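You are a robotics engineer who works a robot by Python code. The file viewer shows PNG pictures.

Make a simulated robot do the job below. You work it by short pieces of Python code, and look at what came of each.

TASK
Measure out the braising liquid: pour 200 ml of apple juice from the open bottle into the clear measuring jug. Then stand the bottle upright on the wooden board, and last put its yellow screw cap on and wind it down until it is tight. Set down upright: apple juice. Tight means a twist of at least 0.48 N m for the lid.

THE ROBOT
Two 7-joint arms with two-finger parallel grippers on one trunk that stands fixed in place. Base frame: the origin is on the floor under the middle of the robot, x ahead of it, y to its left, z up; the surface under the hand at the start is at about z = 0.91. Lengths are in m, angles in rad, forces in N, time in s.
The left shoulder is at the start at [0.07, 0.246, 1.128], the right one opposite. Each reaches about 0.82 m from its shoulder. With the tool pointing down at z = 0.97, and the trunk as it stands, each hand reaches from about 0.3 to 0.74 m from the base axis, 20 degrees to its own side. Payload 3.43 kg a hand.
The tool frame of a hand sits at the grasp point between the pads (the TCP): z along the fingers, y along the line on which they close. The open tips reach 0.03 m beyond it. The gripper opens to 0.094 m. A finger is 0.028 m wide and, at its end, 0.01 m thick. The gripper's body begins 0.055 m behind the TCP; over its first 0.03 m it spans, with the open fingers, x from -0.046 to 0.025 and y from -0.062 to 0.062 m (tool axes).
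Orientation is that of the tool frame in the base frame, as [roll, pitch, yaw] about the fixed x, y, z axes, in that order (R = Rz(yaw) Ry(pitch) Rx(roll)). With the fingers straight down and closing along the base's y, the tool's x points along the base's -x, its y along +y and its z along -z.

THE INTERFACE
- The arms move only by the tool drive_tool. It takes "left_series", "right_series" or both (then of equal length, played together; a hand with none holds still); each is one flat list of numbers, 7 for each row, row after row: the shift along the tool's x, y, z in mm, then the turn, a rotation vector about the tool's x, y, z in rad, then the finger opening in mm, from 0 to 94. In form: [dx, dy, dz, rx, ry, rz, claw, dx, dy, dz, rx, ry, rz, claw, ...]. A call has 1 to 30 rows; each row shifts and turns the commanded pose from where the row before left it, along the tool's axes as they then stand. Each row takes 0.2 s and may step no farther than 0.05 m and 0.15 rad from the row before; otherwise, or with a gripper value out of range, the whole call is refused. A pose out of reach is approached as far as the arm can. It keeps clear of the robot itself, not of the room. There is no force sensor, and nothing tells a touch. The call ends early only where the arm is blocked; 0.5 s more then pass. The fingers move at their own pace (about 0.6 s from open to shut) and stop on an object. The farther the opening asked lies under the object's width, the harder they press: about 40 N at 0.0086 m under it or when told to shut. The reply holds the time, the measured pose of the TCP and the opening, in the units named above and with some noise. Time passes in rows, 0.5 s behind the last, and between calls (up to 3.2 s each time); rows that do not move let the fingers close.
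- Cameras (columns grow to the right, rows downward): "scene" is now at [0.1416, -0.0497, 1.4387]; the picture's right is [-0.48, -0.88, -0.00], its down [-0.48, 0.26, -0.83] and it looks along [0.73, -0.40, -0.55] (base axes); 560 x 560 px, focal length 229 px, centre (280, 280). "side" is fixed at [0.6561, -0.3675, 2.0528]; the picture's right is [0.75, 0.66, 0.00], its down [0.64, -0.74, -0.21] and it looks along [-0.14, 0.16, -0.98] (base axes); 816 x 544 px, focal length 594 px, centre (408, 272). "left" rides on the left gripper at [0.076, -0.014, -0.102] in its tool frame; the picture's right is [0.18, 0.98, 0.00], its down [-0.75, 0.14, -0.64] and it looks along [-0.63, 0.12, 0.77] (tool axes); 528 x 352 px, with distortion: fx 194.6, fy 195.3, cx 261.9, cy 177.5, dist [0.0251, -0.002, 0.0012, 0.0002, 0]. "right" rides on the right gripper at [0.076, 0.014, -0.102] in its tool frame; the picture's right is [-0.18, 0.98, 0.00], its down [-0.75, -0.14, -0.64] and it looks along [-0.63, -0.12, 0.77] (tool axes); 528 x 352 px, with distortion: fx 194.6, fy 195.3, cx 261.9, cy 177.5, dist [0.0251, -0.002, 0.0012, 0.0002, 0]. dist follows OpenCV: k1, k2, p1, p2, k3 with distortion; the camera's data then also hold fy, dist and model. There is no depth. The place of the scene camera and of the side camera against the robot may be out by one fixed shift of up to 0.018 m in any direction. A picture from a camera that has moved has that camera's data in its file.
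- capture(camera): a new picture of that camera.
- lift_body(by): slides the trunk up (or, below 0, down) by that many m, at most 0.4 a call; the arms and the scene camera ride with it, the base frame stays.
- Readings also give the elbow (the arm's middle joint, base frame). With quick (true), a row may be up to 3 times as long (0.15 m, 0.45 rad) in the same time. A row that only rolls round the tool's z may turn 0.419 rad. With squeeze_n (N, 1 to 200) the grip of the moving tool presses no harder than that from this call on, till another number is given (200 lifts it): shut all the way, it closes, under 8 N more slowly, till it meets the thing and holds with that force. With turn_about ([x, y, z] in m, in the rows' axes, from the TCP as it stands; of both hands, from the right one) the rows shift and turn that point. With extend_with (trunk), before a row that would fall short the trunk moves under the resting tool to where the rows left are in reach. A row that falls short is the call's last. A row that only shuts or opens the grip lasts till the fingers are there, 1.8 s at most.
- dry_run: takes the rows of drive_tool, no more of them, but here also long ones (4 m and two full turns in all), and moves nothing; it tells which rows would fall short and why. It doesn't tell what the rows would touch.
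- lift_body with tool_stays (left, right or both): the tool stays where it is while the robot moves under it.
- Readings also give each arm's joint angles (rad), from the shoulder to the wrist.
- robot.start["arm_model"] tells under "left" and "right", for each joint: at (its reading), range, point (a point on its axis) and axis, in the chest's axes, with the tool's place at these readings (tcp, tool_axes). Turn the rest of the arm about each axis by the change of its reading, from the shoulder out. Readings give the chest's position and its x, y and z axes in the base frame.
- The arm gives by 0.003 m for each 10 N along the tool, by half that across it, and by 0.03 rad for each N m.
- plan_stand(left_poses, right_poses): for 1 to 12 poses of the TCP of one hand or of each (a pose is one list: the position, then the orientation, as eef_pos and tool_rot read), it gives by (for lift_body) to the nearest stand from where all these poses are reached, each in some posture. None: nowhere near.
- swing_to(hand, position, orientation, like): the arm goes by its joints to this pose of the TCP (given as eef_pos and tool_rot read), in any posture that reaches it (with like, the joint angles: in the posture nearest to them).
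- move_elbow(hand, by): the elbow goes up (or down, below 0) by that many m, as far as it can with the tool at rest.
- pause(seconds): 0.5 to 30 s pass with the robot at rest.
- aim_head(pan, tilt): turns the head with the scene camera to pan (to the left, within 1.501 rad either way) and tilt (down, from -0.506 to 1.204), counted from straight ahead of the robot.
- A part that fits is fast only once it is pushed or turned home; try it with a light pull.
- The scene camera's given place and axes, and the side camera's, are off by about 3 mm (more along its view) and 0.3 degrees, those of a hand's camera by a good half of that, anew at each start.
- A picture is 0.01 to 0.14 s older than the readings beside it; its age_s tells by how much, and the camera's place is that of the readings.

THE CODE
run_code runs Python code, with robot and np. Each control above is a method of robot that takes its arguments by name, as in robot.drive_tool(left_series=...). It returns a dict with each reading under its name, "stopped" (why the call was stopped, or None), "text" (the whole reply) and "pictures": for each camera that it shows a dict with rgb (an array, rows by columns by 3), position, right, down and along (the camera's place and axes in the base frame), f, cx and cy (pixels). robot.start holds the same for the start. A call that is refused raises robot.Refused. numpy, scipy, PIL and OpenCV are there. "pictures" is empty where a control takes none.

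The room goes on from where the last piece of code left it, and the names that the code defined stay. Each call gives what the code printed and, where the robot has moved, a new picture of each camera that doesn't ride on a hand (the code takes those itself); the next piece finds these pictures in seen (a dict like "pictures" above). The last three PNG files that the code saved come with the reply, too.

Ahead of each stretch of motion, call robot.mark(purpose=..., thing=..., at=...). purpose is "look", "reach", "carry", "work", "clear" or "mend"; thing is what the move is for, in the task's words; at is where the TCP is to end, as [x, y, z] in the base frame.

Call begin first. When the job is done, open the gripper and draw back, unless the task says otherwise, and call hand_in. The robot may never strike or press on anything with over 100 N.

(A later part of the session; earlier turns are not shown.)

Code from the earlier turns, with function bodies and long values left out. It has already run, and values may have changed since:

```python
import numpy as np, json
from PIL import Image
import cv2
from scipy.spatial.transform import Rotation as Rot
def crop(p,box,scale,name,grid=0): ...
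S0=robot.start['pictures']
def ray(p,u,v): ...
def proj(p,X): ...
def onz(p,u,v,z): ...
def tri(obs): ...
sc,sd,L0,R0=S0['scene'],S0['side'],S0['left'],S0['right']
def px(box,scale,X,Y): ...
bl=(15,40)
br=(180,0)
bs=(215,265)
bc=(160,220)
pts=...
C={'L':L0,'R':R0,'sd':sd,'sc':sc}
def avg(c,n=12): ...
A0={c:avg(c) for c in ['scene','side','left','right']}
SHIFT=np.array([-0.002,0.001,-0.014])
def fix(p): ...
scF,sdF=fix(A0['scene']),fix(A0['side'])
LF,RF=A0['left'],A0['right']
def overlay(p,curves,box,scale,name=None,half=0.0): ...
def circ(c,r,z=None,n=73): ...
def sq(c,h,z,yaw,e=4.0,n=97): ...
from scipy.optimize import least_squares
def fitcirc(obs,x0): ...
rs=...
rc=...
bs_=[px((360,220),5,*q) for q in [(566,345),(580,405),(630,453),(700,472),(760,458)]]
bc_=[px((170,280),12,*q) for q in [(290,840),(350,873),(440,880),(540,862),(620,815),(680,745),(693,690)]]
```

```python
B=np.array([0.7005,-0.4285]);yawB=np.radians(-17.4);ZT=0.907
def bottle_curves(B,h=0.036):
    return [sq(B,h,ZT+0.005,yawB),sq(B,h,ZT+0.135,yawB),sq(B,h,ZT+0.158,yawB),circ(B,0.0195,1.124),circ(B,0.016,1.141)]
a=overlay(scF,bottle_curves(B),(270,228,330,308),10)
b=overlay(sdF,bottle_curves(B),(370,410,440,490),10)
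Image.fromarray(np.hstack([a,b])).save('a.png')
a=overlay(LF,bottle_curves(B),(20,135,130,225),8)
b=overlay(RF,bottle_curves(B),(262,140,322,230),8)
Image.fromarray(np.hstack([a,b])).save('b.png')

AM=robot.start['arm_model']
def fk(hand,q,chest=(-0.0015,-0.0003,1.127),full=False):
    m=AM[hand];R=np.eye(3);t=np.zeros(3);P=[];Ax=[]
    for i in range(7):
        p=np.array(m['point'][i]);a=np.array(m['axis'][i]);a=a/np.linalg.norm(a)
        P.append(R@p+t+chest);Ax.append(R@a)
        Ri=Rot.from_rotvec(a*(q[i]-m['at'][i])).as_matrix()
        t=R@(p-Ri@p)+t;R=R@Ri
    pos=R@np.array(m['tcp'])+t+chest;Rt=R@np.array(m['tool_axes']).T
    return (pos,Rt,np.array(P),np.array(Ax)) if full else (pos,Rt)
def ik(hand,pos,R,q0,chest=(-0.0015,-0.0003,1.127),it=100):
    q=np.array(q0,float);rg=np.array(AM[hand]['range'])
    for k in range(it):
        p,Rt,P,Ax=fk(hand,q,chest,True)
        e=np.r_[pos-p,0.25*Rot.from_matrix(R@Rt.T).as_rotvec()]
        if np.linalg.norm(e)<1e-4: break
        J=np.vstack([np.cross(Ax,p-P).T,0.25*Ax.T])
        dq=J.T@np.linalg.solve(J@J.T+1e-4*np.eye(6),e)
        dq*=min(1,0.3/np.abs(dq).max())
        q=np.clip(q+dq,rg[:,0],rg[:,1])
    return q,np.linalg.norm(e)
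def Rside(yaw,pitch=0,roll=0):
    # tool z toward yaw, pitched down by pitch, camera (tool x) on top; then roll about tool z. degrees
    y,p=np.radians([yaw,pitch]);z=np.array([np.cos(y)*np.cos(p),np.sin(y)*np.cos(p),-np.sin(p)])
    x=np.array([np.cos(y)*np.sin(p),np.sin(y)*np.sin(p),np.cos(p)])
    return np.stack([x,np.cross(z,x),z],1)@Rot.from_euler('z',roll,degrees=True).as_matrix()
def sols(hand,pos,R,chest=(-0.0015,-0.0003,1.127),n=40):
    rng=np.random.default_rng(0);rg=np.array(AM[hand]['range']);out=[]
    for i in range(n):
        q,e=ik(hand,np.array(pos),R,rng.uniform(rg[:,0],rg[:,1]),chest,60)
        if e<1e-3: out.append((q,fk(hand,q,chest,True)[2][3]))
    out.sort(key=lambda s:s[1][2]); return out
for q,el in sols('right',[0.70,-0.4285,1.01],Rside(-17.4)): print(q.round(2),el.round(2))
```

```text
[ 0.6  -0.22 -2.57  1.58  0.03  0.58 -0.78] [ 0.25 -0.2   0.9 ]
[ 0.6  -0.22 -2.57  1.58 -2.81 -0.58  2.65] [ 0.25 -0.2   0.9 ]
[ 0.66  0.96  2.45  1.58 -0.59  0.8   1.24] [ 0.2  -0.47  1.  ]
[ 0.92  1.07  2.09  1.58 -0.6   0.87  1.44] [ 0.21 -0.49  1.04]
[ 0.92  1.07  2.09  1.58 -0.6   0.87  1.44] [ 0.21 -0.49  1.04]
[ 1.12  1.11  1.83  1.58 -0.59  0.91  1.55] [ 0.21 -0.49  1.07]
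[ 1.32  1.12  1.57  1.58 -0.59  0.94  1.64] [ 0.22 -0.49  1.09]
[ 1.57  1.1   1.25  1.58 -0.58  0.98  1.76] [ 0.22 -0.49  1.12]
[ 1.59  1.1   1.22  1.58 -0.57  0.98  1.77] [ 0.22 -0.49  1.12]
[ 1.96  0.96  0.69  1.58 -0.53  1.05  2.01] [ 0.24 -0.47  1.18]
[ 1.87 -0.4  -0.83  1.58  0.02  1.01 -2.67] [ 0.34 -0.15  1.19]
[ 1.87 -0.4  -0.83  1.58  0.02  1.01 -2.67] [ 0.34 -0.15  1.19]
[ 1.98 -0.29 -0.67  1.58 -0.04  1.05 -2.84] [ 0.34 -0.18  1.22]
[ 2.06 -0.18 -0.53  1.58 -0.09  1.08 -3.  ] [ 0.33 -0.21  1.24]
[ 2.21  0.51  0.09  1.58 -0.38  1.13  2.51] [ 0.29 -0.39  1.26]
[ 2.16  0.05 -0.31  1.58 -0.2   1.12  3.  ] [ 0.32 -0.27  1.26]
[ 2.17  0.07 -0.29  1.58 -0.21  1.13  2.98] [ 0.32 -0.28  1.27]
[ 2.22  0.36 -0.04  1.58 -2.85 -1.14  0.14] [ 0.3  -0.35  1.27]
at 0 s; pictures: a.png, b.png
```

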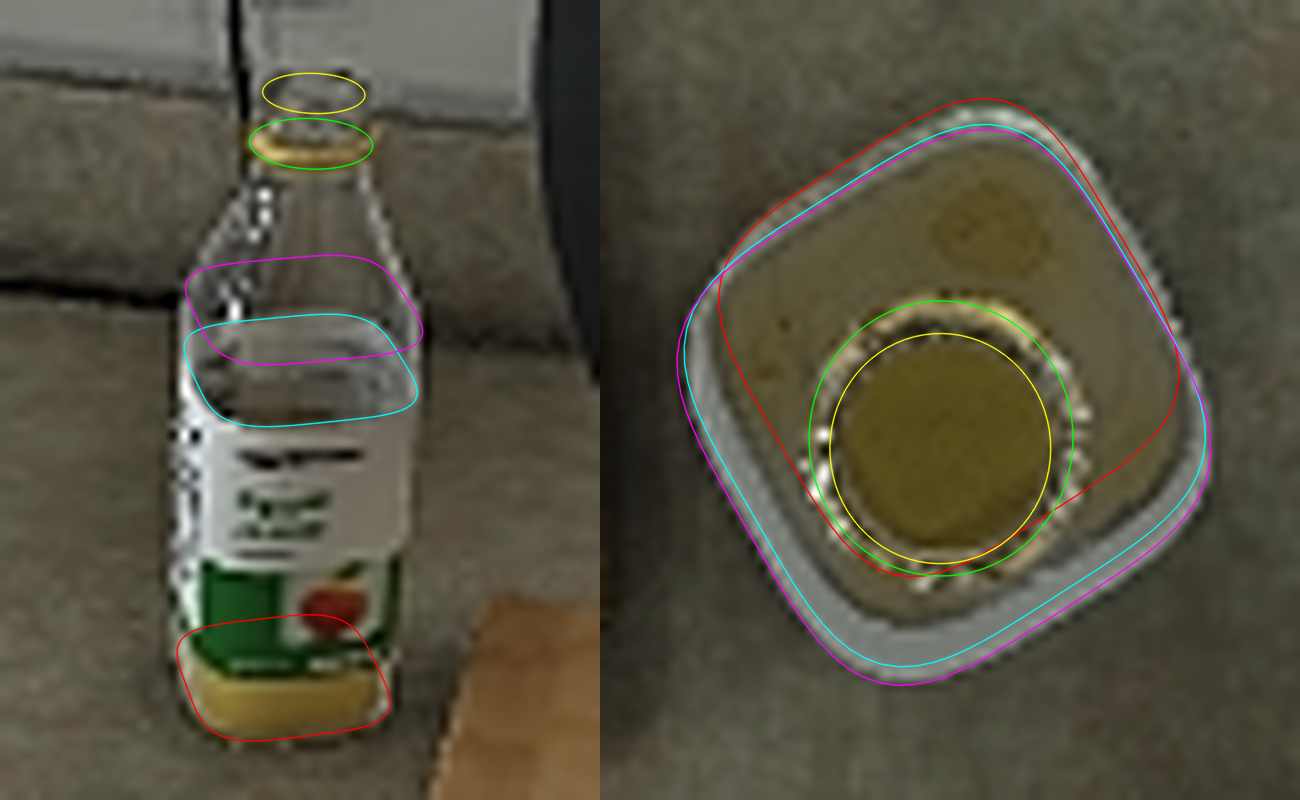

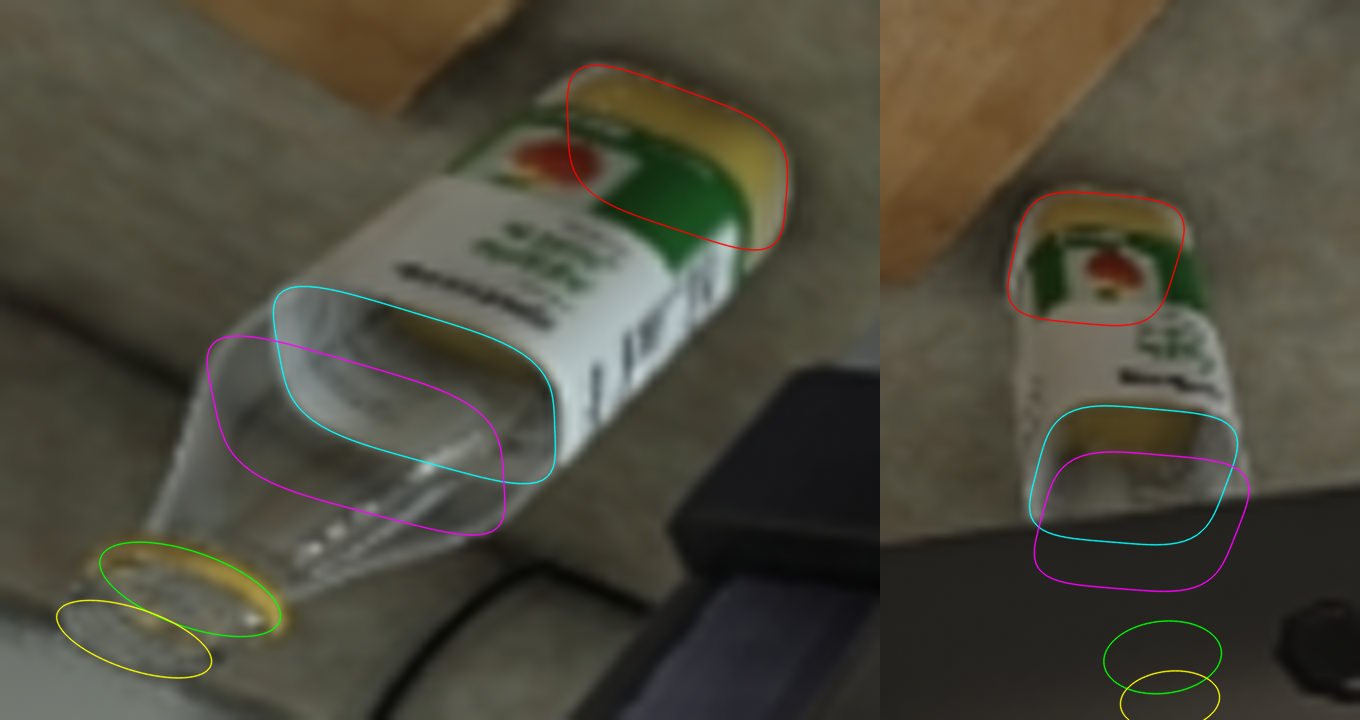

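```python
def rpy2R(r): return Rot.from_euler('xyz',r).as_matrix()
def R2rpy(R): return Rot.from_matrix(R).as_euler('xyz')
J=np.array([0.648,-0.091])
def uv(P):
    P=np.atleast_2d(P);d=P[:,:2]-[0.4233,-0.2301];return np.stack([(d[:,0]+d[:,1])*0.7071,(d[:,0]-d[:,1])*0.7071,P[:,2]],1)
def on_jug(p,u,v):
    o,d=ray(p,u,v)
    for t in np.arange(0.02,1.5,0.0002):
        X=o+t*d;r=0.0514+(X[2]-0.9078)/(1.0533-0.9078)*0.0075
        if np.hypot(*(X[:2]-J))<r and X[2]<1.054: return X,np.degrees(np.arctan2(X[1]-J[1],X[0]-J[0]))
for q in [(190,500),(270,515),(282,600),(270,680),(315,686),(298,762),(345,773)]: print(on_jug(scF,*px((170,280),12,*q)))
# juice level from the far edge of its surface
ab=np.array([np.cos(yawB),np.sin(yawB),0])
for p,u,v in [(RF,293.3,196.9),(LF,78,179.8)]:
    o,d=ray(p,u,v);t=(0.034-(o-np.r_[B,0])@ab)/(d@ab);print('level',o+t*d)
pre=np.r_[B,0.997]-0.125*ab+[0,0,0.02]
q0=np.array(AM['right']['at'])
for q,el in sols('right',pre,Rside(-17.4),n=60):
    if q[5]<0: continue
    path=[fk('right',q0+(q-q0)*s,full=True) for s in np.linspace(0,1,21)]
    T=np.array([p[0] for p in path]);W=np.array([p[2][5] for p in path])
    dl=(pre-T[0])/np.linalg.norm(pre-T[0]);dev=np.linalg.norm(np.cross(T-T[0],dl),axis=1).max()
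    print(q.round(2),el.round(2),'dev',dev.round(2),'vmaxW',uv(W)[:,1].max().round(2),'zmaxW',W[:,2].max().round(2),'zminT',T[:,2].min().round(2))
```

```text
(array([ 0.6176, -0.0423,  1.0261]), np.float64(121.9813624214249))
(array([ 0.6023, -0.0559,  1.0285]), np.float64(142.44457631937138))
(array([ 0.606 , -0.0536,  1.0021]), np.float64(138.34736923614707))
(array([ 0.6156, -0.047 ,  0.9724]), np.float64(126.36526145276363))
(array([ 0.6066, -0.0552,  0.9749]), np.float64(139.1493262145029))
(array([ 0.6171, -0.0476,  0.9445]), np.float64(125.49967565038239))
(array([ 0.6077, -0.0562,  0.9457]), np.float64(139.1679577979613))
level [ 0.7369 -0.426   0.9959]
level [ 0.7283 -0.4535  1.0002]
[ 0.33  1.3   2.57  2.12 -0.69  1.15  1.33] [ 0.12 -0.52  1.05] dev 0.46 vmaxW 0.25 zmaxW 1.54 zminT 0.64
[ 0.33  1.3   2.57  2.12 -0.69  1.15  1.33] [ 0.12 -0.52  1.05] dev 0.46 vmaxW 0.25 zmaxW 1.54 zminT 0.64
[ 0.67  1.38  2.19  2.12 -0.7   1.19  1.42] [ 0.13 -0.53  1.08] dev 0.42 vmaxW 0.25 zmaxW 1.54 zminT 0.67
[ 0.79  1.39  2.06  2.12 -0.7   1.2   1.44] [ 0.13 -0.53  1.08] dev 0.4 vmaxW 0.25 zmaxW 1.54 zminT 0.68
[ 1.05  1.41  1.78  2.12 -0.7   1.22  1.48] [ 0.14 -0.53  1.1 ] dev 0.38 vmaxW 0.26 zmaxW 1.54 zminT 0.71
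[ 1.55  1.41  1.25  2.12 -0.69  1.25  1.55] [ 0.14 -0.53  1.12] dev 0.35 vmaxW 0.25 zmaxW 1.54 zminT 0.77
[ 1.77  1.39  1.02  2.12 -0.69  1.27  1.59] [ 0.15 -0.53  1.13] dev 0.34 vmaxW 0.25 zmaxW 1.54 zminT 0.81
[-0.97  1.84 -2.57  2.12 -0.68  1.31  1.69] [ 0.16 -0.52  1.16] dev 0.22 vmaxW 0.23 zmaxW 1.54 zminT 1.02
[ 2.24 -0.4  -0.49  2.12 -0.15  1.4  -2.99] [ 0.3  -0.15  1.28] dev 0.12 vmaxW 0.17 zmaxW 1.54 zminT 1.02
[ 2.24 -0.4  -0.49  2.12 -0.15  1.4  -2.99] [ 0.3  -0.15  1.28] dev 0.12 vmaxW 0.17 zmaxW 1.54 zminT 1.02
[ 2.25 -0.39 -0.48  2.12 -0.16  1.4  -3.  ] [ 0.3  -0.15  1.28] dev 0.12 vmaxW 0.18 zmaxW 1.54 zminT 1.02
[ 2.49  0.55 -0.05  2.12 -0.52  1.49  2.34] [ 0.24 -0.4   1.31] dev 0.25 vmaxW 0.22 zmaxW 1.54 zminT 1.02
[ 2.49  0.52 -0.06  2.12 -0.51  1.49  2.37] [ 0.24 -0.39  1.31] dev 0.24 vmaxW 0.22 zmaxW 1.54 zminT 1.02
[ 2.36 -0.14 -0.33  2.12 -0.27  1.46  3.  ] [ 0.29 -0.22  1.31] dev 0.14 vmaxW 0.19 zmaxW 1.54 zminT 1.02
[ 2.36 -0.14 -0.33  2.12 -0.27  1.46  3.  ] [ 0.29 -0.22  1.31] dev 0.14 vmaxW 0.19 zmaxW 1.54 zminT 1.02
[ 2.39 -0.06 -0.29  2.12 -0.3   1.47  2.92] [ 0.29 -0.24  1.32] dev 0.15 vmaxW 0.19 zmaxW 1.54 zminT 1.02
[ 2.44  0.17 -0.2   2.12 -0.39  1.5   2.69] [ 0.27 -0.3   1.33] dev 0.18 vmaxW 0.2 zmaxW 1.54 zminT 1.02
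at 0 s; pictures: none, as the robot has not moved
```

```python
from scipy.spatial.transform import Slerp
CMD={h:[np.array(robot.start[h+'_eef_pos']),rpy2R(robot.start[h+'_tool_rot']),94.0] for h in ['left','right']}
LAST=robot.start
def ease(s): return s*s*(3-2*s)
def to_rows(start,poses):
    p,R=start[0],start[1];rows=[]
    for P,Q,g in poses:
        d=R.T@(P-p)*1000;w=Rot.from_matrix(R.T@Q).as_rotvec()
        rows.append([*d,*w,float(g)]);p,R=P,Q
    return np.array(rows)
def lin(a,b,n,f=ease):
    w=Rot.from_matrix(a[1].T@b[1]).as_rotvec()
    return [[a[0]+(b[0]-a[0])*f(s),a[1]@Rot.from_rotvec(w*f(s)).as_matrix(),b[2]] for s in np.arange(1,n+1)/n]
def trap(s,a=0.2):
    v=1/(1-a)
    return v*s*s/(2*a) if s<a else (1-v*(1-s)**2/(2*a) if s>1-a else v*(s-a/2))
def steps(rows): return np.linalg.norm(rows[:,:3],axis=1).max().round(1),np.linalg.norm(rows[:,3:6],axis=1).max().round(3)
def flat(r): return [float(x) for x in np.array(r).ravel()]
def track(hand,q,poses,chest=(-0.0015,-0.0003,1.127),every=4):
    for i,(P,Q,g) in enumerate(poses):
        q,e=ik(hand,P,Q,q,chest)
        if i%every==0 or i==len(poses)-1 or e>1e-3: print(i,q.round(2),round(e,4),fk(hand,q,chest,True)[2][3].round(2))
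    return q
def reachR(n,rolls):
    a=CMD['right'];out=[]
    for s in np.arange(1,n+1)/n:
        t=trap(s,0.12)
        out.append([a[0]+(pre-a[0])*t,Rside(-17.4*t,90*(1-t),rolls*(1-t)),94])
    return out
for rolls in (-180,180):
    P=reachR(30,rolls);r=to_rows(CMD['right'],P);print(rolls,steps(r))
    track('right',AM['right']['at'],P,every=5)
    print(robot.dry_run(right_series=flat(r))['text'])
```

```text
-180 (np.float64(15.7), np.float64(0.143))
0 [ 2.57 -0.3  -1.55  1.3   2.63  2.72  0.77] 0.0 [ 0.22 -0.19  1.37]
4 [ 2.23 -0.35 -1.93  1.52  2.86  2.86  0.86] 0.022 [ 0.28 -0.17  1.31]
5 [ 2.16 -0.36 -1.99  1.58  2.86  2.86  0.93] 0.0509 [ 0.3  -0.17  1.29]
6 [ 2.09 -0.38 -2.04  1.64  2.86  2.86  1.02] 0.0774 [ 0.3  -0.16  1.28]
7 [ 2.04 -0.39 -2.08  1.69  2.86  2.86  1.11] 0.1023 [ 0.31 -0.16  1.26]
8 [ 1.98 -0.4  -2.11  1.75  2.86  2.86  1.22] 0.1267 [ 0.32 -0.16  1.25]
9 [ 1.94 -0.4  -2.14  1.8   2.86  2.86  1.32] 0.152 [ 0.32 -0.16  1.24]
10 [ 1.89 -0.4  -2.16  1.85  2.86  2.86  1.43] 0.1772 [ 0.33 -0.16  1.23]
11 [ 1.85 -0.4  -2.18  1.91  2.86  2.86  1.54] 0.2024 [ 0.33 -0.16  1.22]
12 [ 1.81 -0.4  -2.2   1.96  2.86  2.86  1.66] 0.2278 [ 0.33 -0.16  1.21]
13 [ 1.77 -0.4  -2.21  2.02  2.86  2.86  1.79] 0.2536 [ 0.34 -0.16  1.2 ]
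14 [ 1.72 -0.4  -2.23  2.07  2.86  2.86  1.92] 0.2798 [ 0.34 -0.15  1.19]
15 [ 1.68 -0.4  -2.26  2.13  2.86  2.86  2.06] 0.3069 [ 0.34 -0.15  1.17]
16 [ 1.62 -0.4  -2.3   2.18  2.86  2.86  2.21] 0.335 [ 0.34 -0.15  1.16]
17 [ 1.53 -0.4  -2.37  2.24  2.86  2.86  2.39] 0.3645 [ 0.34 -0.15  1.14]
18 [ 1.4  -0.4  -2.5   2.28  2.86  2.86  2.61] 0.3935 [ 0.34 -0.15  1.1 ]
19 [ 1.29 -0.4  -2.57  2.31  2.86  2.86  2.81] 0.4214 [ 0.34 -0.15  1.08]
20 [ 1.22 -0.4  -2.57  2.32  2.86  2.86  3.  ] 0.4515 [ 0.33 -0.15  1.06]
21 [ 1.22 -0.4  -2.57  2.36  2.86  2.86  3.  ] 0.4639 [ 0.33 -0.15  1.06]
22 [ 1.22 -0.4  -2.57  2.4   2.86  2.86  3.  ] 0.4786 [ 0.33 -0.15  1.06]
23 [ 1.21 -0.4  -2.57  2.44  2.86  2.86  3.  ] 0.4952 [ 0.33 -0.15  1.06]
24 [ 1.21 -0.4  -2.57  2.49  2.86  2.86  3.  ] 0.5135 [ 0.33 -0.15  1.05]
25 [ 1.3  -0.4  -2.45  2.51  2.86  2.86  3.  ] 0.5302 [ 0.34 -0.15  1.08]
26 [ 1.79 -0.4  -1.84  2.51  2.86  2.86  3.  ] 0.537 [ 0.34 -0.16  1.2 ]
27 [ 1.91 -0.4  -1.68  2.51  2.86  2.86  3.  ] 0.5477 [ 0.33 -0.16  1.22]
28 [ 1.95 -0.4  -1.61  2.51  2.86  2.86  3.  ] 0.5546 [ 0.33 -0.16  1.23]
29 [ 1.97 -0.4  -1.59  2.51  2.86  2.86  3.  ] 0.557 [ 0.32 -0.16  1.24]
right hand would fall short: row 5, 6, 7, 8, 9, 10, 11, 12, 13, 14, 15, 16, 17, 18, 19, 20, 21, 22, 24 (row 5: joint 1, 5 at its end (1 is at the shoulder); short by 0.01 m and 0.087 rad; another posture of the arm reaches the last pose; with extend_with the robot looks for a place from which the rows are in reach)
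180 (np.float64(15.7), np.float64(0.132))
0 [ 2.58 -0.3  -1.54  1.3   2.64  2.71  0.75] 0.0 [ 0.22 -0.19  1.37]
4 [ 2.23 -0.35 -1.93  1.52  2.86  2.86  0.1 ] 0.022 [ 0.28 -0.17  1.31]
5 [ 2.16 -0.36 -1.99  1.58  2.86  2.86 -0.07] 0.0509 [ 0.3  -0.17  1.29]
6 [ 2.09 -0.38 -2.04  1.64  2.86  2.86 -0.22] 0.0774 [ 0.3  -0.16  1.28]
7 [ 2.04 -0.39 -2.08  1.69  2.86  2.86 -0.36] 0.1024 [ 0.31 -0.16  1.26]
8 [ 1.98 -0.4  -2.11  1.75  2.86  2.86 -0.5 ] 0.1267 [ 0.32 -0.16  1.25]
9 [ 1.94 -0.4  -2.14  1.8   2.86  2.86 -0.63] 0.152 [ 0.32 -0.16  1.24]
10 [ 1.89 -0.4  -2.16  1.85  2.86  2.86 -0.76] 0.1772 [ 0.33 -0.16  1.23]
11 [ 1.85 -0.4  -2.18  1.91  2.86  2.86 -0.88] 0.2025 [ 0.33 -0.16  1.22]
12 [ 1.81 -0.4  -2.2   1.96  2.86  2.86 -1.  ] 0.2279 [ 0.33 -0.16  1.21]
13 [ 1.77 -0.4  -2.21  2.01  2.86  2.86 -1.12] 0.2536 [ 0.34 -0.16  1.2 ]
14 [ 1.72 -0.4  -2.23  2.07  2.86  2.86 -1.22] 0.2799 [ 0.34 -0.15  1.19]
15 [ 1.68 -0.4  -2.26  2.13  2.86  2.86 -1.32] 0.3069 [ 0.34 -0.15  1.17]
16 [ 1.62 -0.4  -2.3   2.18  2.86  2.86 -1.4 ] 0.3351 [ 0.34 -0.15  1.16]
17 [ 1.53 -0.4  -2.37  2.24  2.86  2.86 -1.46] 0.3645 [ 0.34 -0.15  1.14]
18 [ 1.4  -0.4  -2.5   2.28  2.86  2.86 -1.48] 0.3935 [ 0.34 -0.15  1.1 ]
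19 [ 1.29 -0.4  -2.57  2.31  2.86  2.86 -1.52] 0.4214 [ 0.34 -0.15  1.08]
20 [ 1.22 -0.4  -2.57  2.32  2.86  2.86 -1.56] 0.4518 [ 0.33 -0.15  1.06]
21 [ 1.13 -0.4  -2.57  2.33  2.86  2.86 -1.6 ] 0.4835 [ 0.33 -0.15  1.03]
22 [ 1.04 -0.4  -2.57  2.33  2.86  2.86 -1.63] 0.5166 [ 0.32 -0.15  1.01]
23 [ 0.94 -0.4  -2.57  2.33  2.86  2.86 -1.65] 0.551 [ 0.3  -0.15  0.99]
24 [ 0.83 -0.4  -2.57  2.31  2.86  2.86 -1.65] 0.5877 [ 0.29 -0.15  0.96]
25 [ 0.69 -0.4  -2.57  2.3   2.86  2.86 -1.63] 0.6295 [ 0.26 -0.15  0.93]
26 [ 0.48 -0.4  -2.57  2.31  2.86  2.86 -1.54] 0.686 [ 0.22 -0.15  0.9 ]
27 [-0.08  0.1  -2.57  2.45  2.86  2.86 -0.65] 0.7994 [ 0.07 -0.29  0.84]
28 [-0.21  0.62 -2.57  2.44  2.86  2.86 -0.16] 0.7938 [ 0.05 -0.43  0.9 ]
29 [-0.21  0.66 -2.57  2.43  2.86  2.86 -0.14] 0.7927 [ 0.05 -0.44  0.91]
right hand would fall short: row 5, 6, 7, 8, 9, 10, 11, 12, 13, 14, 15, 16, 17, 18, 19, 20, 22, 24, 25 (row 5: joint 1, 5 at its end (1 is at the shoulder); short by 0.009 m and 0.07 rad; another posture of the arm reaches the last pose; with extend_with the robot looks for a place from which the rows are in reach)
at 0 s; pictures: scene, side
```

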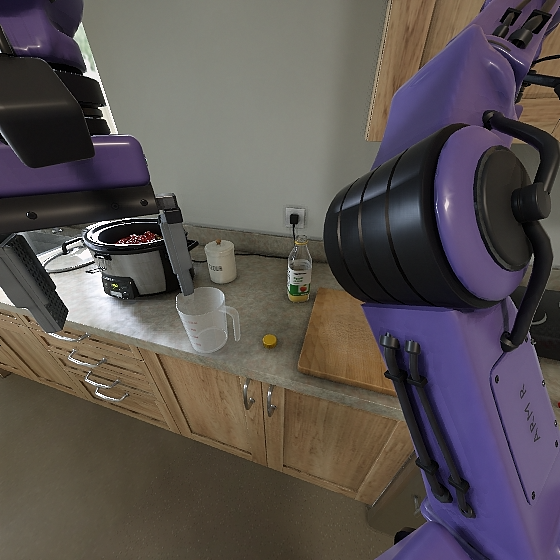

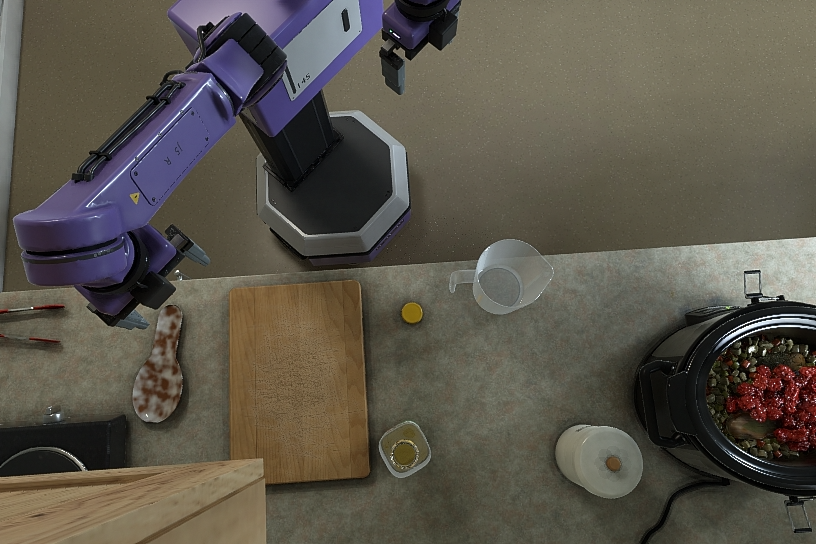

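```python
def showswing(hand,qa,qb,n=11,chest=(-0.0015,-0.0003,1.127)):
    for s in np.linspace(0,1,n):
        p,R,P,Ax=fk(hand,qa+(qb-qa)*s,chest,True)
        tip=p+0.03*R[:,2];cam=p+R@[0.076,0,-0.102]
        print(round(s,1),'tcp',p.round(2),'uv tip',uv(tip)[0].round(2),'cam',uv(cam)[0].round(2),'wr',uv(P[5])[0].round(2),'el',P[3].round(2))
qpre,e=ik('right',pre,Rside(-17.4),[2.46,0.25,-0.17,2.12,-0.42,1.5,2.62]);print(qpre,e)
showswing('right',q0,qpre)
grasp=[np.r_[B,0.997],Rside(-17.4),94]
q=track('right',qpre,lin([pre,Rside(-17.4),94],grasp,6))
print('pour');q=track('right',q,lin(grasp,[np.array([0.648,-0.255,1.11]),Rside(0,0,-95),94],12))
print('place');q=track('right',q,lin([np.array([0.648,-0.255,1.11]),Rside(0,0,-95),94],[np.array([0.47,-0.39,1.015]),Rside(15),94],12))
print('left view')
def viewpose(az,dist,zc,pitch):
    cam=np.r_[J+dist*np.array([np.cos(np.radians(az)),np.sin(np.radians(az))]),zc]
    R=Rside(az-180-4,pitch,180);return [cam-R@[0.076,-0.014,-0.102],R,94]
VL=viewpose(137,0.24,0.97,20);print(VL)
P=lin(CMD['left'],VL,20,trap);track('left',AM['left']['at'],P)
print(robot.dry_run(left_series=flat(to_rows(CMD['left'],P)))['text'])
```

```text
[ 2.458   0.2474 -0.1664  2.1154 -0.417   1.4992  2.6172] 1.0847823198285355e-05
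0.0 tcp [ 0.34 -0.46  1.35] uv tip [-0.22  0.1   1.32] cam [-0.27  0.05  1.45] wr [-0.22  0.1   1.54] el [ 0.22 -0.19  1.37]
0.1 tcp [ 0.29 -0.49  1.3 ] uv tip [-0.29  0.08  1.27] cam [-0.29  0.06  1.42] wr [-0.23  0.14  1.48] el [ 0.23 -0.21  1.37]
0.2 tcp [ 0.25 -0.52  1.28] uv tip [-0.34  0.06  1.26] cam [-0.29  0.08  1.4 ] wr [-0.23  0.18  1.41] el [ 0.24 -0.22  1.36]
0.3 tcp [ 0.23 -0.55  1.28] uv tip [-0.38  0.07  1.27] cam [-0.29  0.11  1.38] wr [-0.22  0.2   1.34] el [ 0.24 -0.23  1.36]
0.4 tcp [ 0.24 -0.58  1.28] uv tip [-0.41  0.1   1.28] cam [-0.28  0.14  1.35] wr [-0.21  0.21  1.28] el [ 0.25 -0.25  1.36]
0.5 tcp [ 0.27 -0.61  1.27] uv tip [-0.4   0.16  1.28] cam [-0.25  0.16  1.31] wr [-0.2   0.2   1.21] el [ 0.25 -0.26  1.35]
0.6 tcp [ 0.34 -0.63  1.25] uv tip [-0.37  0.23  1.26] cam [-0.22  0.18  1.26] wr [-0.18  0.19  1.16] el [ 0.26 -0.27  1.35]
0.7 tcp [ 0.42 -0.62  1.2 ] uv tip [-0.3   0.29  1.22] cam [-0.19  0.19  1.22] wr [-0.16  0.17  1.11] el [ 0.26 -0.29  1.34]
0.8 tcp [ 0.5  -0.58  1.14] uv tip [-0.21  0.33  1.15] cam [-0.14  0.19  1.17] wr [-0.13  0.14  1.07] el [ 0.26 -0.3   1.34]
0.9 tcp [ 0.55 -0.5   1.07] uv tip [-0.1   0.31  1.08] cam [-0.1   0.17  1.13] wr [-0.11  0.1   1.04] el [ 0.27 -0.31  1.33]
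1.0 tcp [ 0.58 -0.39  1.02] uv tip [0.01 0.25 1.02] cam [-0.05  0.14  1.09] wr [-0.09  0.06  1.02] el [ 0.27 -0.32  1.33]
0 [ 2.44  0.26 -0.16  2.08 -0.41  1.48  2.62] 0.0 [ 0.27 -0.32  1.32]
4 [ 2.2   0.33 -0.07  1.61 -0.33  1.19  2.68] 0.0 [ 0.31 -0.34  1.26]
5 [ 2.18  0.33 -0.06  1.56 -0.32  1.16  2.69] 0.0 [ 0.31 -0.34  1.26]
pour
0 [ 2.18  0.32 -0.07  1.58 -0.32  1.17  2.67] 0.0001 [ 0.31 -0.34  1.26]
4 [ 2.29  0.02 -0.21  1.76 -0.3   1.28  2.28] 0.0 [ 0.31 -0.26  1.3 ]
8 [ 2.46 -0.38 -0.31  1.95 -0.28  1.2   1.87] 0.0 [ 0.26 -0.15  1.32]
11 [ 2.57 -0.4  -0.25  2.   -0.3   1.11  1.65] 0.0001 [ 0.24 -0.14  1.34]
place
0 [ 2.57 -0.38 -0.24  2.01 -0.32  1.13  1.67] 0.0 [ 0.24 -0.14  1.34]
4 [ 2.65 -0.04 -0.26  2.21 -0.72  1.34  2.03] 0.0 [ 0.23 -0.24  1.37]
8 [ 2.7   0.41 -0.5   2.31 -1.34  1.54  2.55] 0.0 [ 0.2  -0.38  1.35]
11 [ 2.71  0.53 -0.61  2.3  -1.55  1.63  2.74] 0.0001 [ 0.19 -0.41  1.34]
left view
[array([ 0.5658, -0.0069,  1.0065]), array([[-0.2333,  0.7314,  0.6409],
       [ 0.2501,  0.682 , -0.6872],
       [-0.9397, -0.    , -0.342 ]]), 94]
0 [ 2.94  0.04  0.91  1.28  0.58 -2.2   1.63] 0.0 [0.14 0.24 1.41]
4 [ 2.93  0.17  0.93  1.56  0.13 -1.65  1.28] 0.0 [0.15 0.27 1.41]
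8 [ 2.88  0.29  0.87  1.88 -0.4  -0.97  1.  ] 0.0 [0.16 0.31 1.4 ]
12 [ 2.84  0.18  0.62  2.06 -0.99 -0.17  0.91] 0.0 [0.18 0.28 1.39]
16 [ 2.7  -0.33  0.23  2.02 -0.96  0.84  0.43] 0.0001 [0.21 0.14 1.36]
19 [ 2.57 -0.35  0.17  1.96 -0.97  1.01  0.26] 0.0 [0.24 0.14 1.34]
every row is in reach
at 0 s; pictures: scene, side
```

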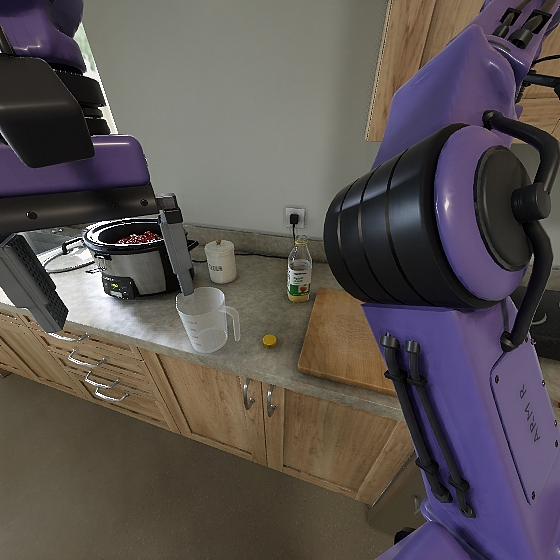

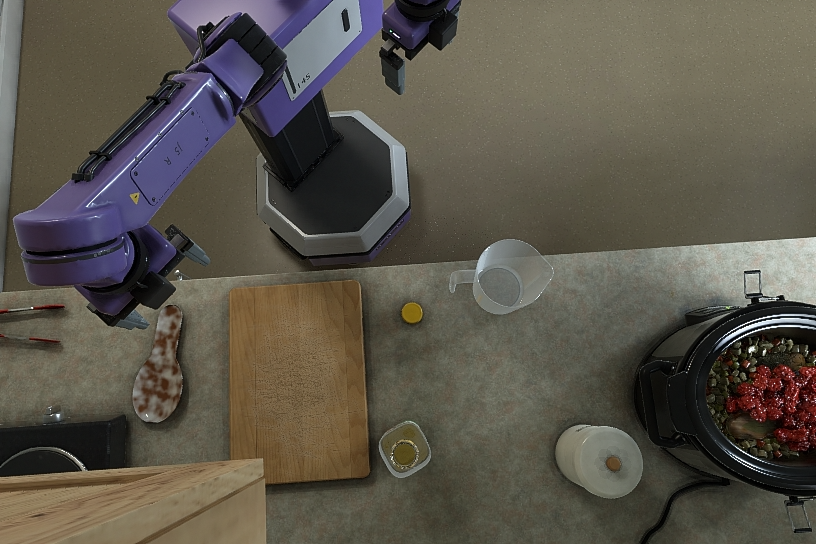

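```python
def report(r,hands=('left','right')):
    global LAST
    LAST=r
    print('t',r['time_s'],'stopped',r['stopped'],'chest',r['chest position'])
    for h in hands:
        p=np.array(r[h+'_eef_pos']);R=rpy2R(r[h+'_tool_rot'])
        print(h,p,'err mm',((p-CMD[h][0])*1000).round(1),'rot(tool)',Rot.from_matrix(CMD[h][1].T@R).as_rotvec().round(4),'gap',r[h+'_finger_gap'],'q',np.round(r[h+'_joint angles'],2),'el',r[h+'_elbow'])
def go(left=None,right=None,**kw):
    a={};
    if left is not None: a['left_series']=flat(to_rows(CMD['left'],left))
    if right is not None: a['right_series']=flat(to_rows(CMD['right'],right))
    r=robot.drive_tool(**a,**kw)
    if left is not None: CMD['left']=list(left[-1])
    if right is not None: CMD['right']=list(right[-1])
    report(r,[h for h,x in (('left',left),('right',right)) if x is not None])
    if r['stopped']: print(r['text'])
    return r
def dry(left=None,right=None):
    a={}
    for h,x in (('left',left),('right',right)):
        if x is not None:
            rr=to_rows(CMD[h],x);a[h+'_series']=flat(rr);print(h,len(x),steps(rr))
    t=robot.dry_run(**a)['text'];print(t);return 'every row' in t
HG=0.100
pre=np.r_[B,ZT+HG+0.015]-0.125*ab
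qpre,e=ik('right',pre,Rside(-17.4),[2.44,0.17,-0.2,2.12,-0.39,1.5,2.69])
robot.mark(purpose='reach',thing='apple juice bottle',at=[float(B[0]),float(B[1]),ZT+HG])
r=robot.swing_to(hand='right',position=flat(pre),orientation=flat(R2rpy(Rside(-17.4))),like=flat(qpre))
CMD['right']=[pre,Rside(-17.4),94.0]
report(r);print(r['text'])
R1=avg('right')
overlay(R1,bottle_curves(B),(0,0,528,352),2,'a.png')
```

```text
solution.py:74: UserWarning: Gimbal lock detected. Setting third angle to zero since it is not possible to uniquely determine all angles.
t 4.1 stopped None chest [0.0003, -0.0002, 1.1291]
left [ 0.3584 -0.006   1.3157] err mm [ 0.  -0.3 -0.1] rot(tool) [0. 0. 0.] gap 0.0938 q [ 2.94  0.04  0.91  1.28  0.6  -2.21  1.65] el [0.1456, 0.2326, 1.4118]
right [ 0.5811 -0.3919  1.0214] err mm [-0.1 -0.8 -0.6] rot(tool) [ 0.0033 -0.002   0.0033] gap 0.0941 q [ 2.47  0.24 -0.18  2.13 -0.42  1.49  2.63] el [0.2632, -0.3202, 1.3318]
time_s: 4.1
left_eef_pos: [0.3584, -0.006, 1.3157]
left_tool_rot: [-3.141, 0.001, -3.14]
left_finger_gap: 0.0938
left_joint angles: [2.944, 0.044, 0.911, 1.279, 0.599, -2.213, 1.646]
left_elbow: [0.1456, 0.2326, 1.4118]
right_eef_pos: [0.5811, -0.3919, 1.0214]
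right_tool_rot: [-2.111, -1.567, -1.331]
right_finger_gap: 0.0941
right_joint angles: [2.471, 0.237, -0.175, 2.126, -0.415, 1.492, 2.63]
right_elbow: [0.2632, -0.3202, 1.3318]
trunk travel left (down, up): [-0.708, 0.132]
chest position: [0.0003, -0.0002, 1.1291]
chest axes: [[1.0, 0.0, 0.0], [0.0, 1.0, 0.0002], [0.0, -0.0002, 1.0]]
head pan, tilt: [-0.497, 0.583]
at 4 s; pictures: scene, side, a.png
```

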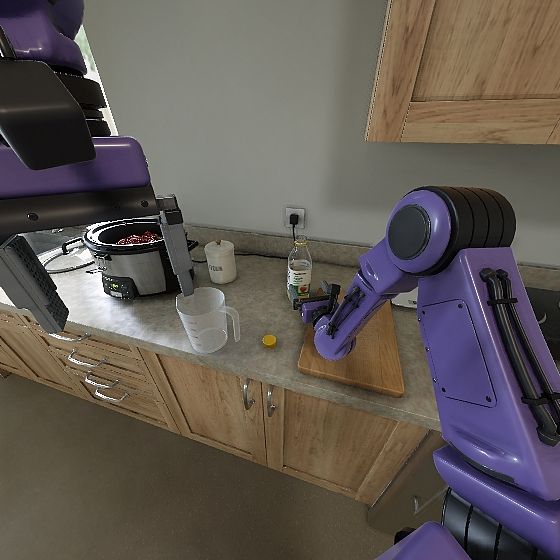

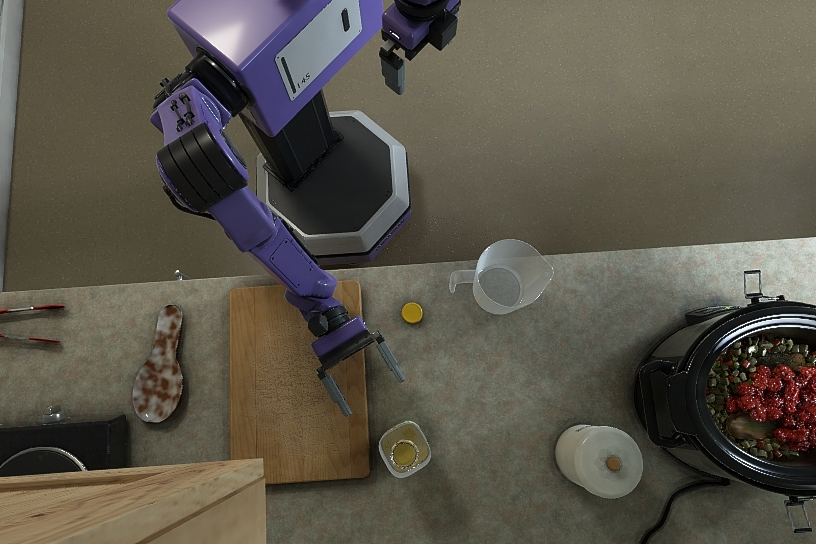

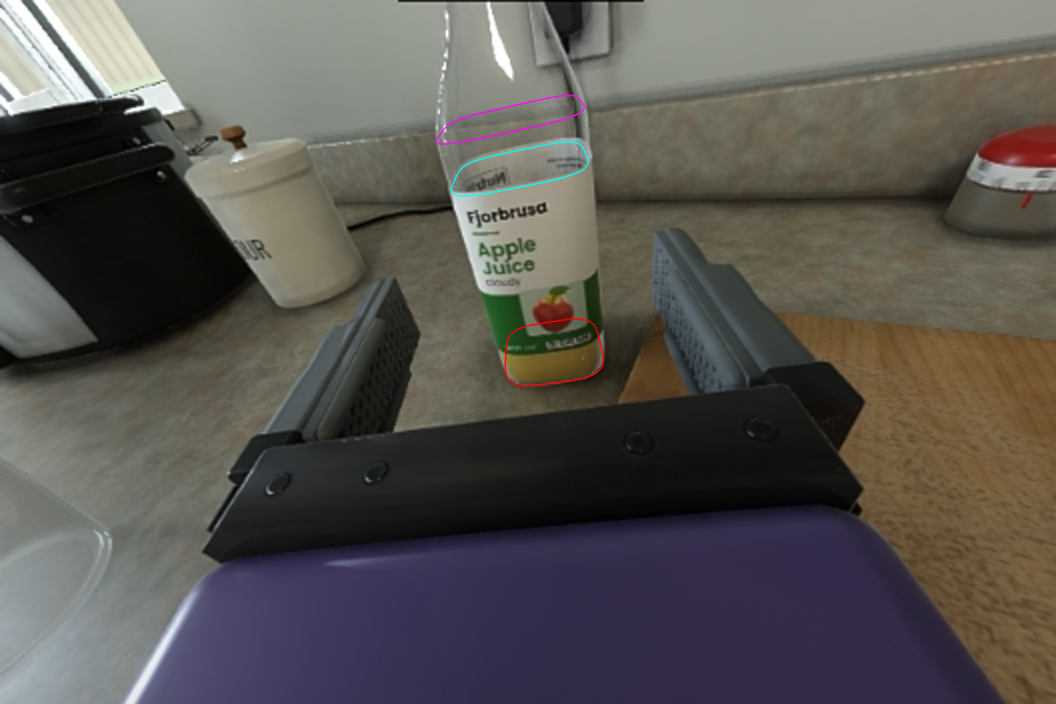

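```python
a=overlay(R1,bottle_curves(B)+[sq(B,0.036,ZT+0.028,yawB)],(200,0,320,200),5,half=0.5)
b=crop(R1,(200,0,320,200),5,'b.png',10)
Image.fromarray(np.hstack([a,b])).save('a.png')
sd1=fix(avg('side'))
Rr=rpy2R(LAST['right_tool_rot']);pr=np.array(LAST['right_eef_pos'])
fing=[np.array([pr+Rr@[0.014*sx,0.047*sy,z] for z in (-0.05,0.03)]) for sy in (-1,1) for sx in (-1,1)]
overlay(sd1,fing,(280,280,440,480),5,'c.png')
```

```text
at 4 s; pictures: b.png, a.png, c.png
```

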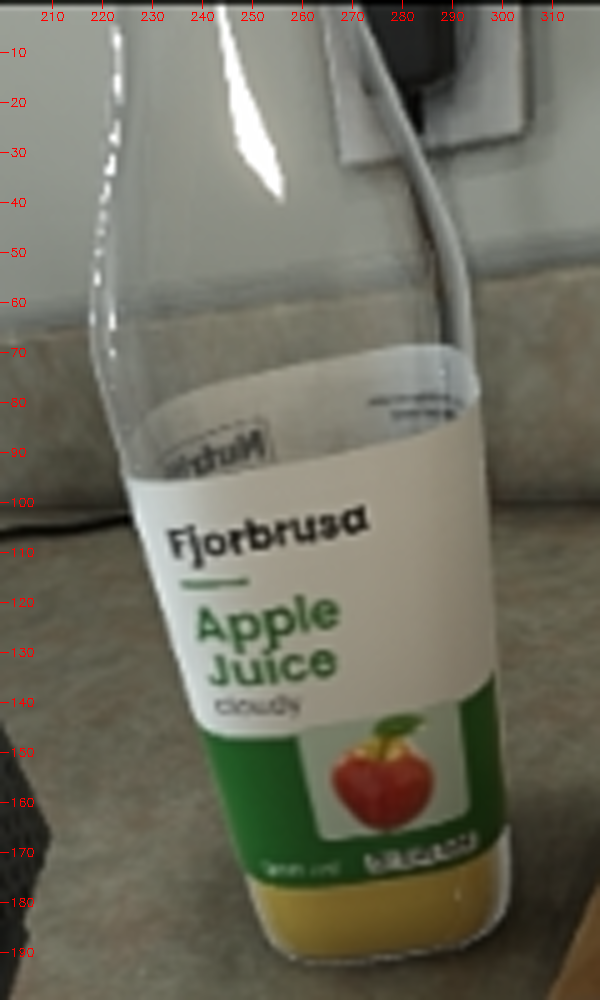

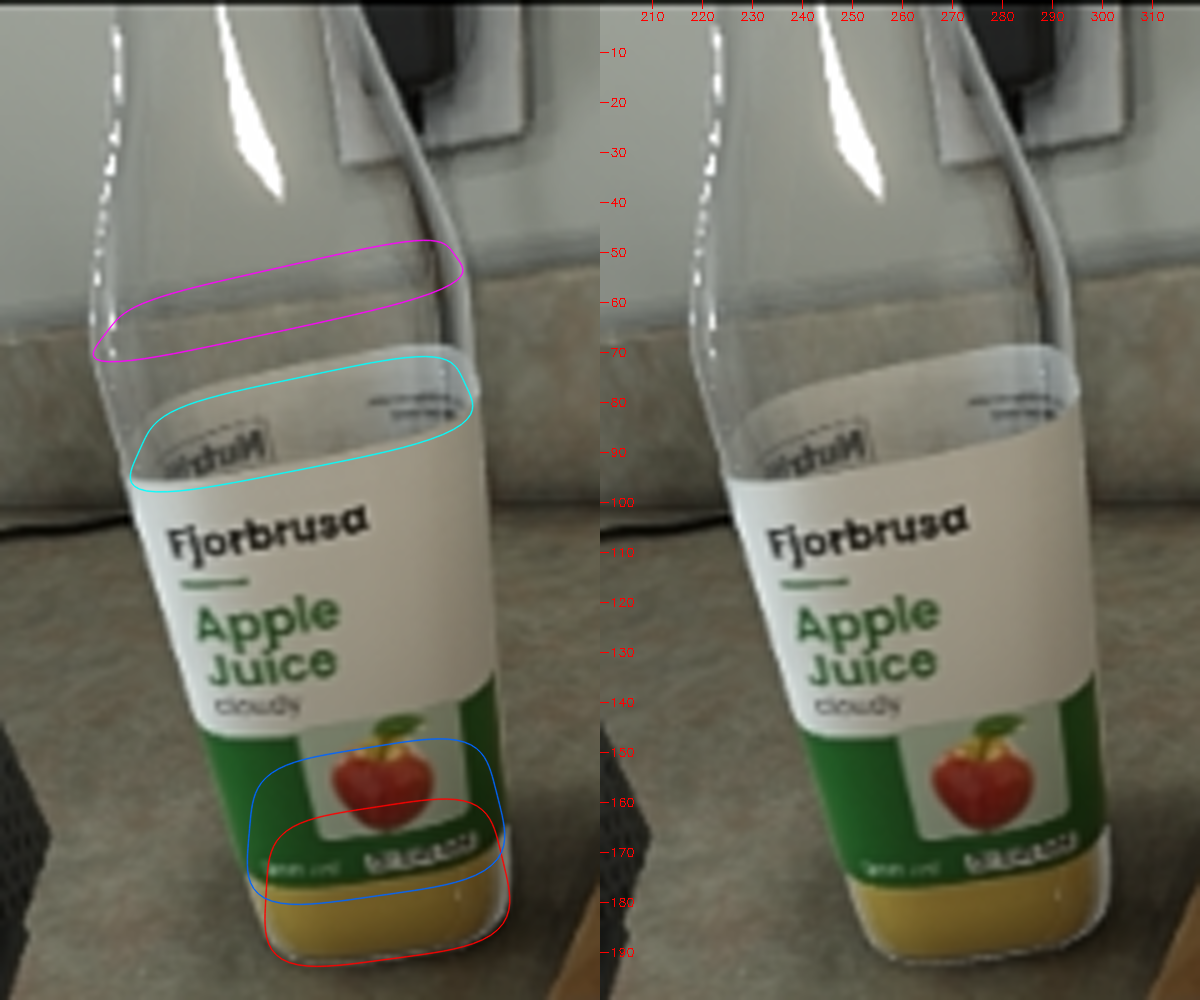

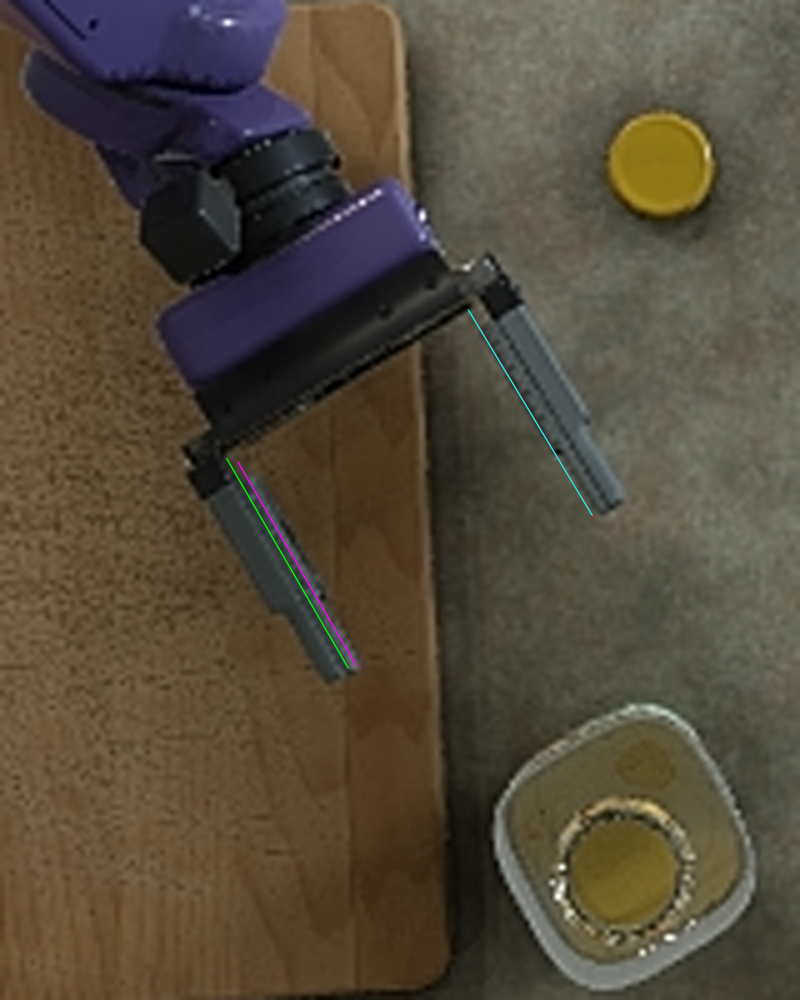

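```python
import warnings;warnings.filterwarnings('ignore')
G=[np.r_[B,ZT+HG],Rside(-17.4),94]
P=lin(CMD['right'],G,7)
P+=[[G[0],G[1],94]]+[[G[0],G[1],0]]
go(right=P,squeeze_n=30)
R2=avg('right')
overlay(R2,bottle_curves(B),(0,0,528,352),2,'a.png',half=0.5)
```

```text
t 7.1 stopped None chest [0.0005, -0.0006, 1.1286]
right [ 0.7021 -0.4292  1.0073] err mm [ 1.6 -0.7  0.3] rot(tool) [0.0013 0.0026 0.001 ] gap 0.0778 q [ 2.2   0.38 -0.02  1.58 -0.34  1.15  2.64] el [0.303, -0.3519, 1.2625]
at 7 s; pictures: scene, side, a.png
```

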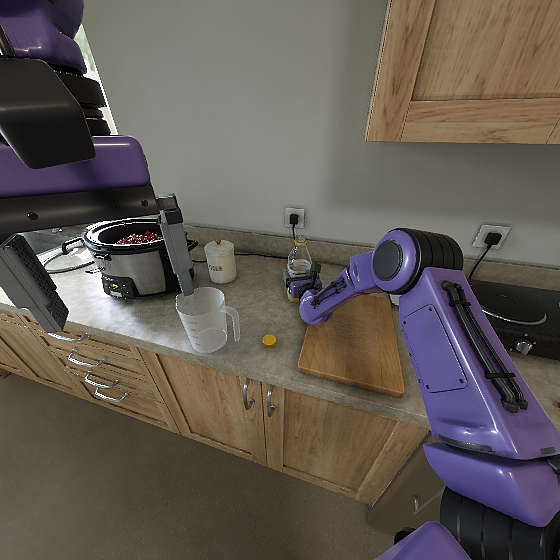

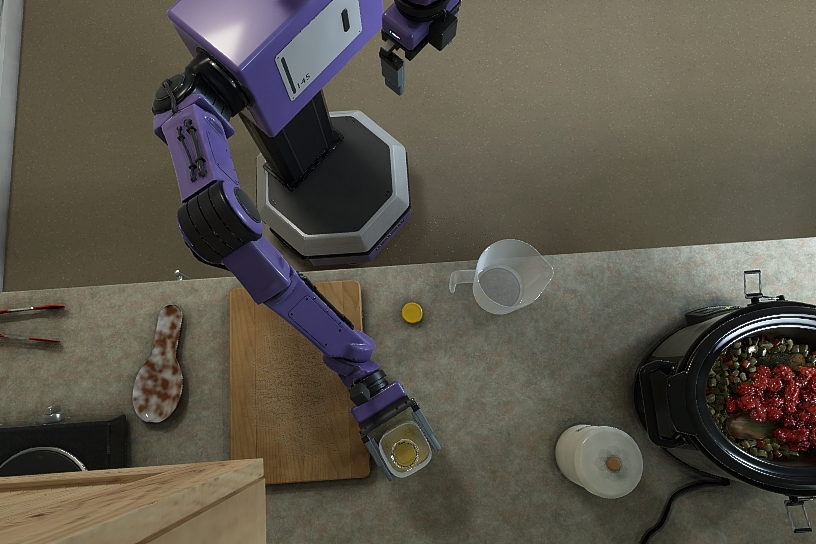

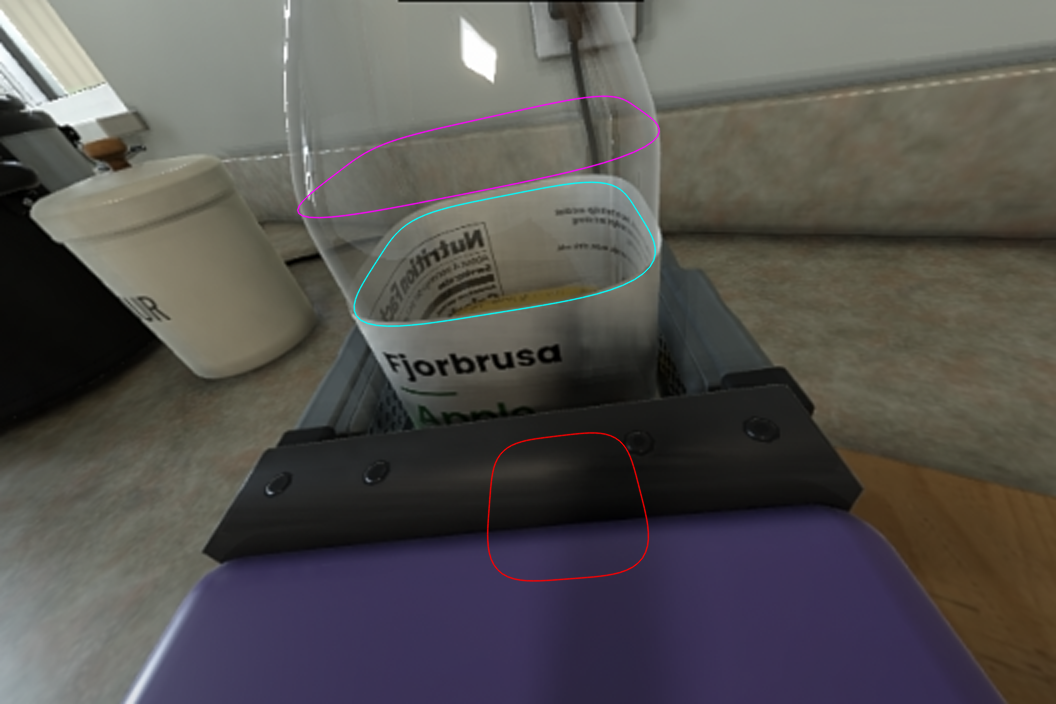

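```python
sd2=fix(avg('side'))
a=overlay(sd2,[sq(B,0.0368,ZT+0.10,yawB),circ(B,0.018,1.139)],(350,395,460,495),9)
Image.fromarray(a).save('a.png')
for u,v in [(240,151),(260,146.5),(280,144)]:
    o,d=ray(R2,u-0.5,v-0.5);t=(0.035-(o-np.r_[B,0])@ab)/(d@ab);print('level',o+t*d)
crop(R2,(130,60,410,240),4,'b.png',10)
print(robot.capture(camera='right').keys())
```

```text
level [ 0.7397 -0.4204  1.0032]
level [ 0.7347 -0.4364  1.0043]
level [ 0.7299 -0.4517  1.0036]
dict_keys(['stopped', 'text', 'taken', 'pictures'])
at 7 s; pictures: a.png, b.png
```

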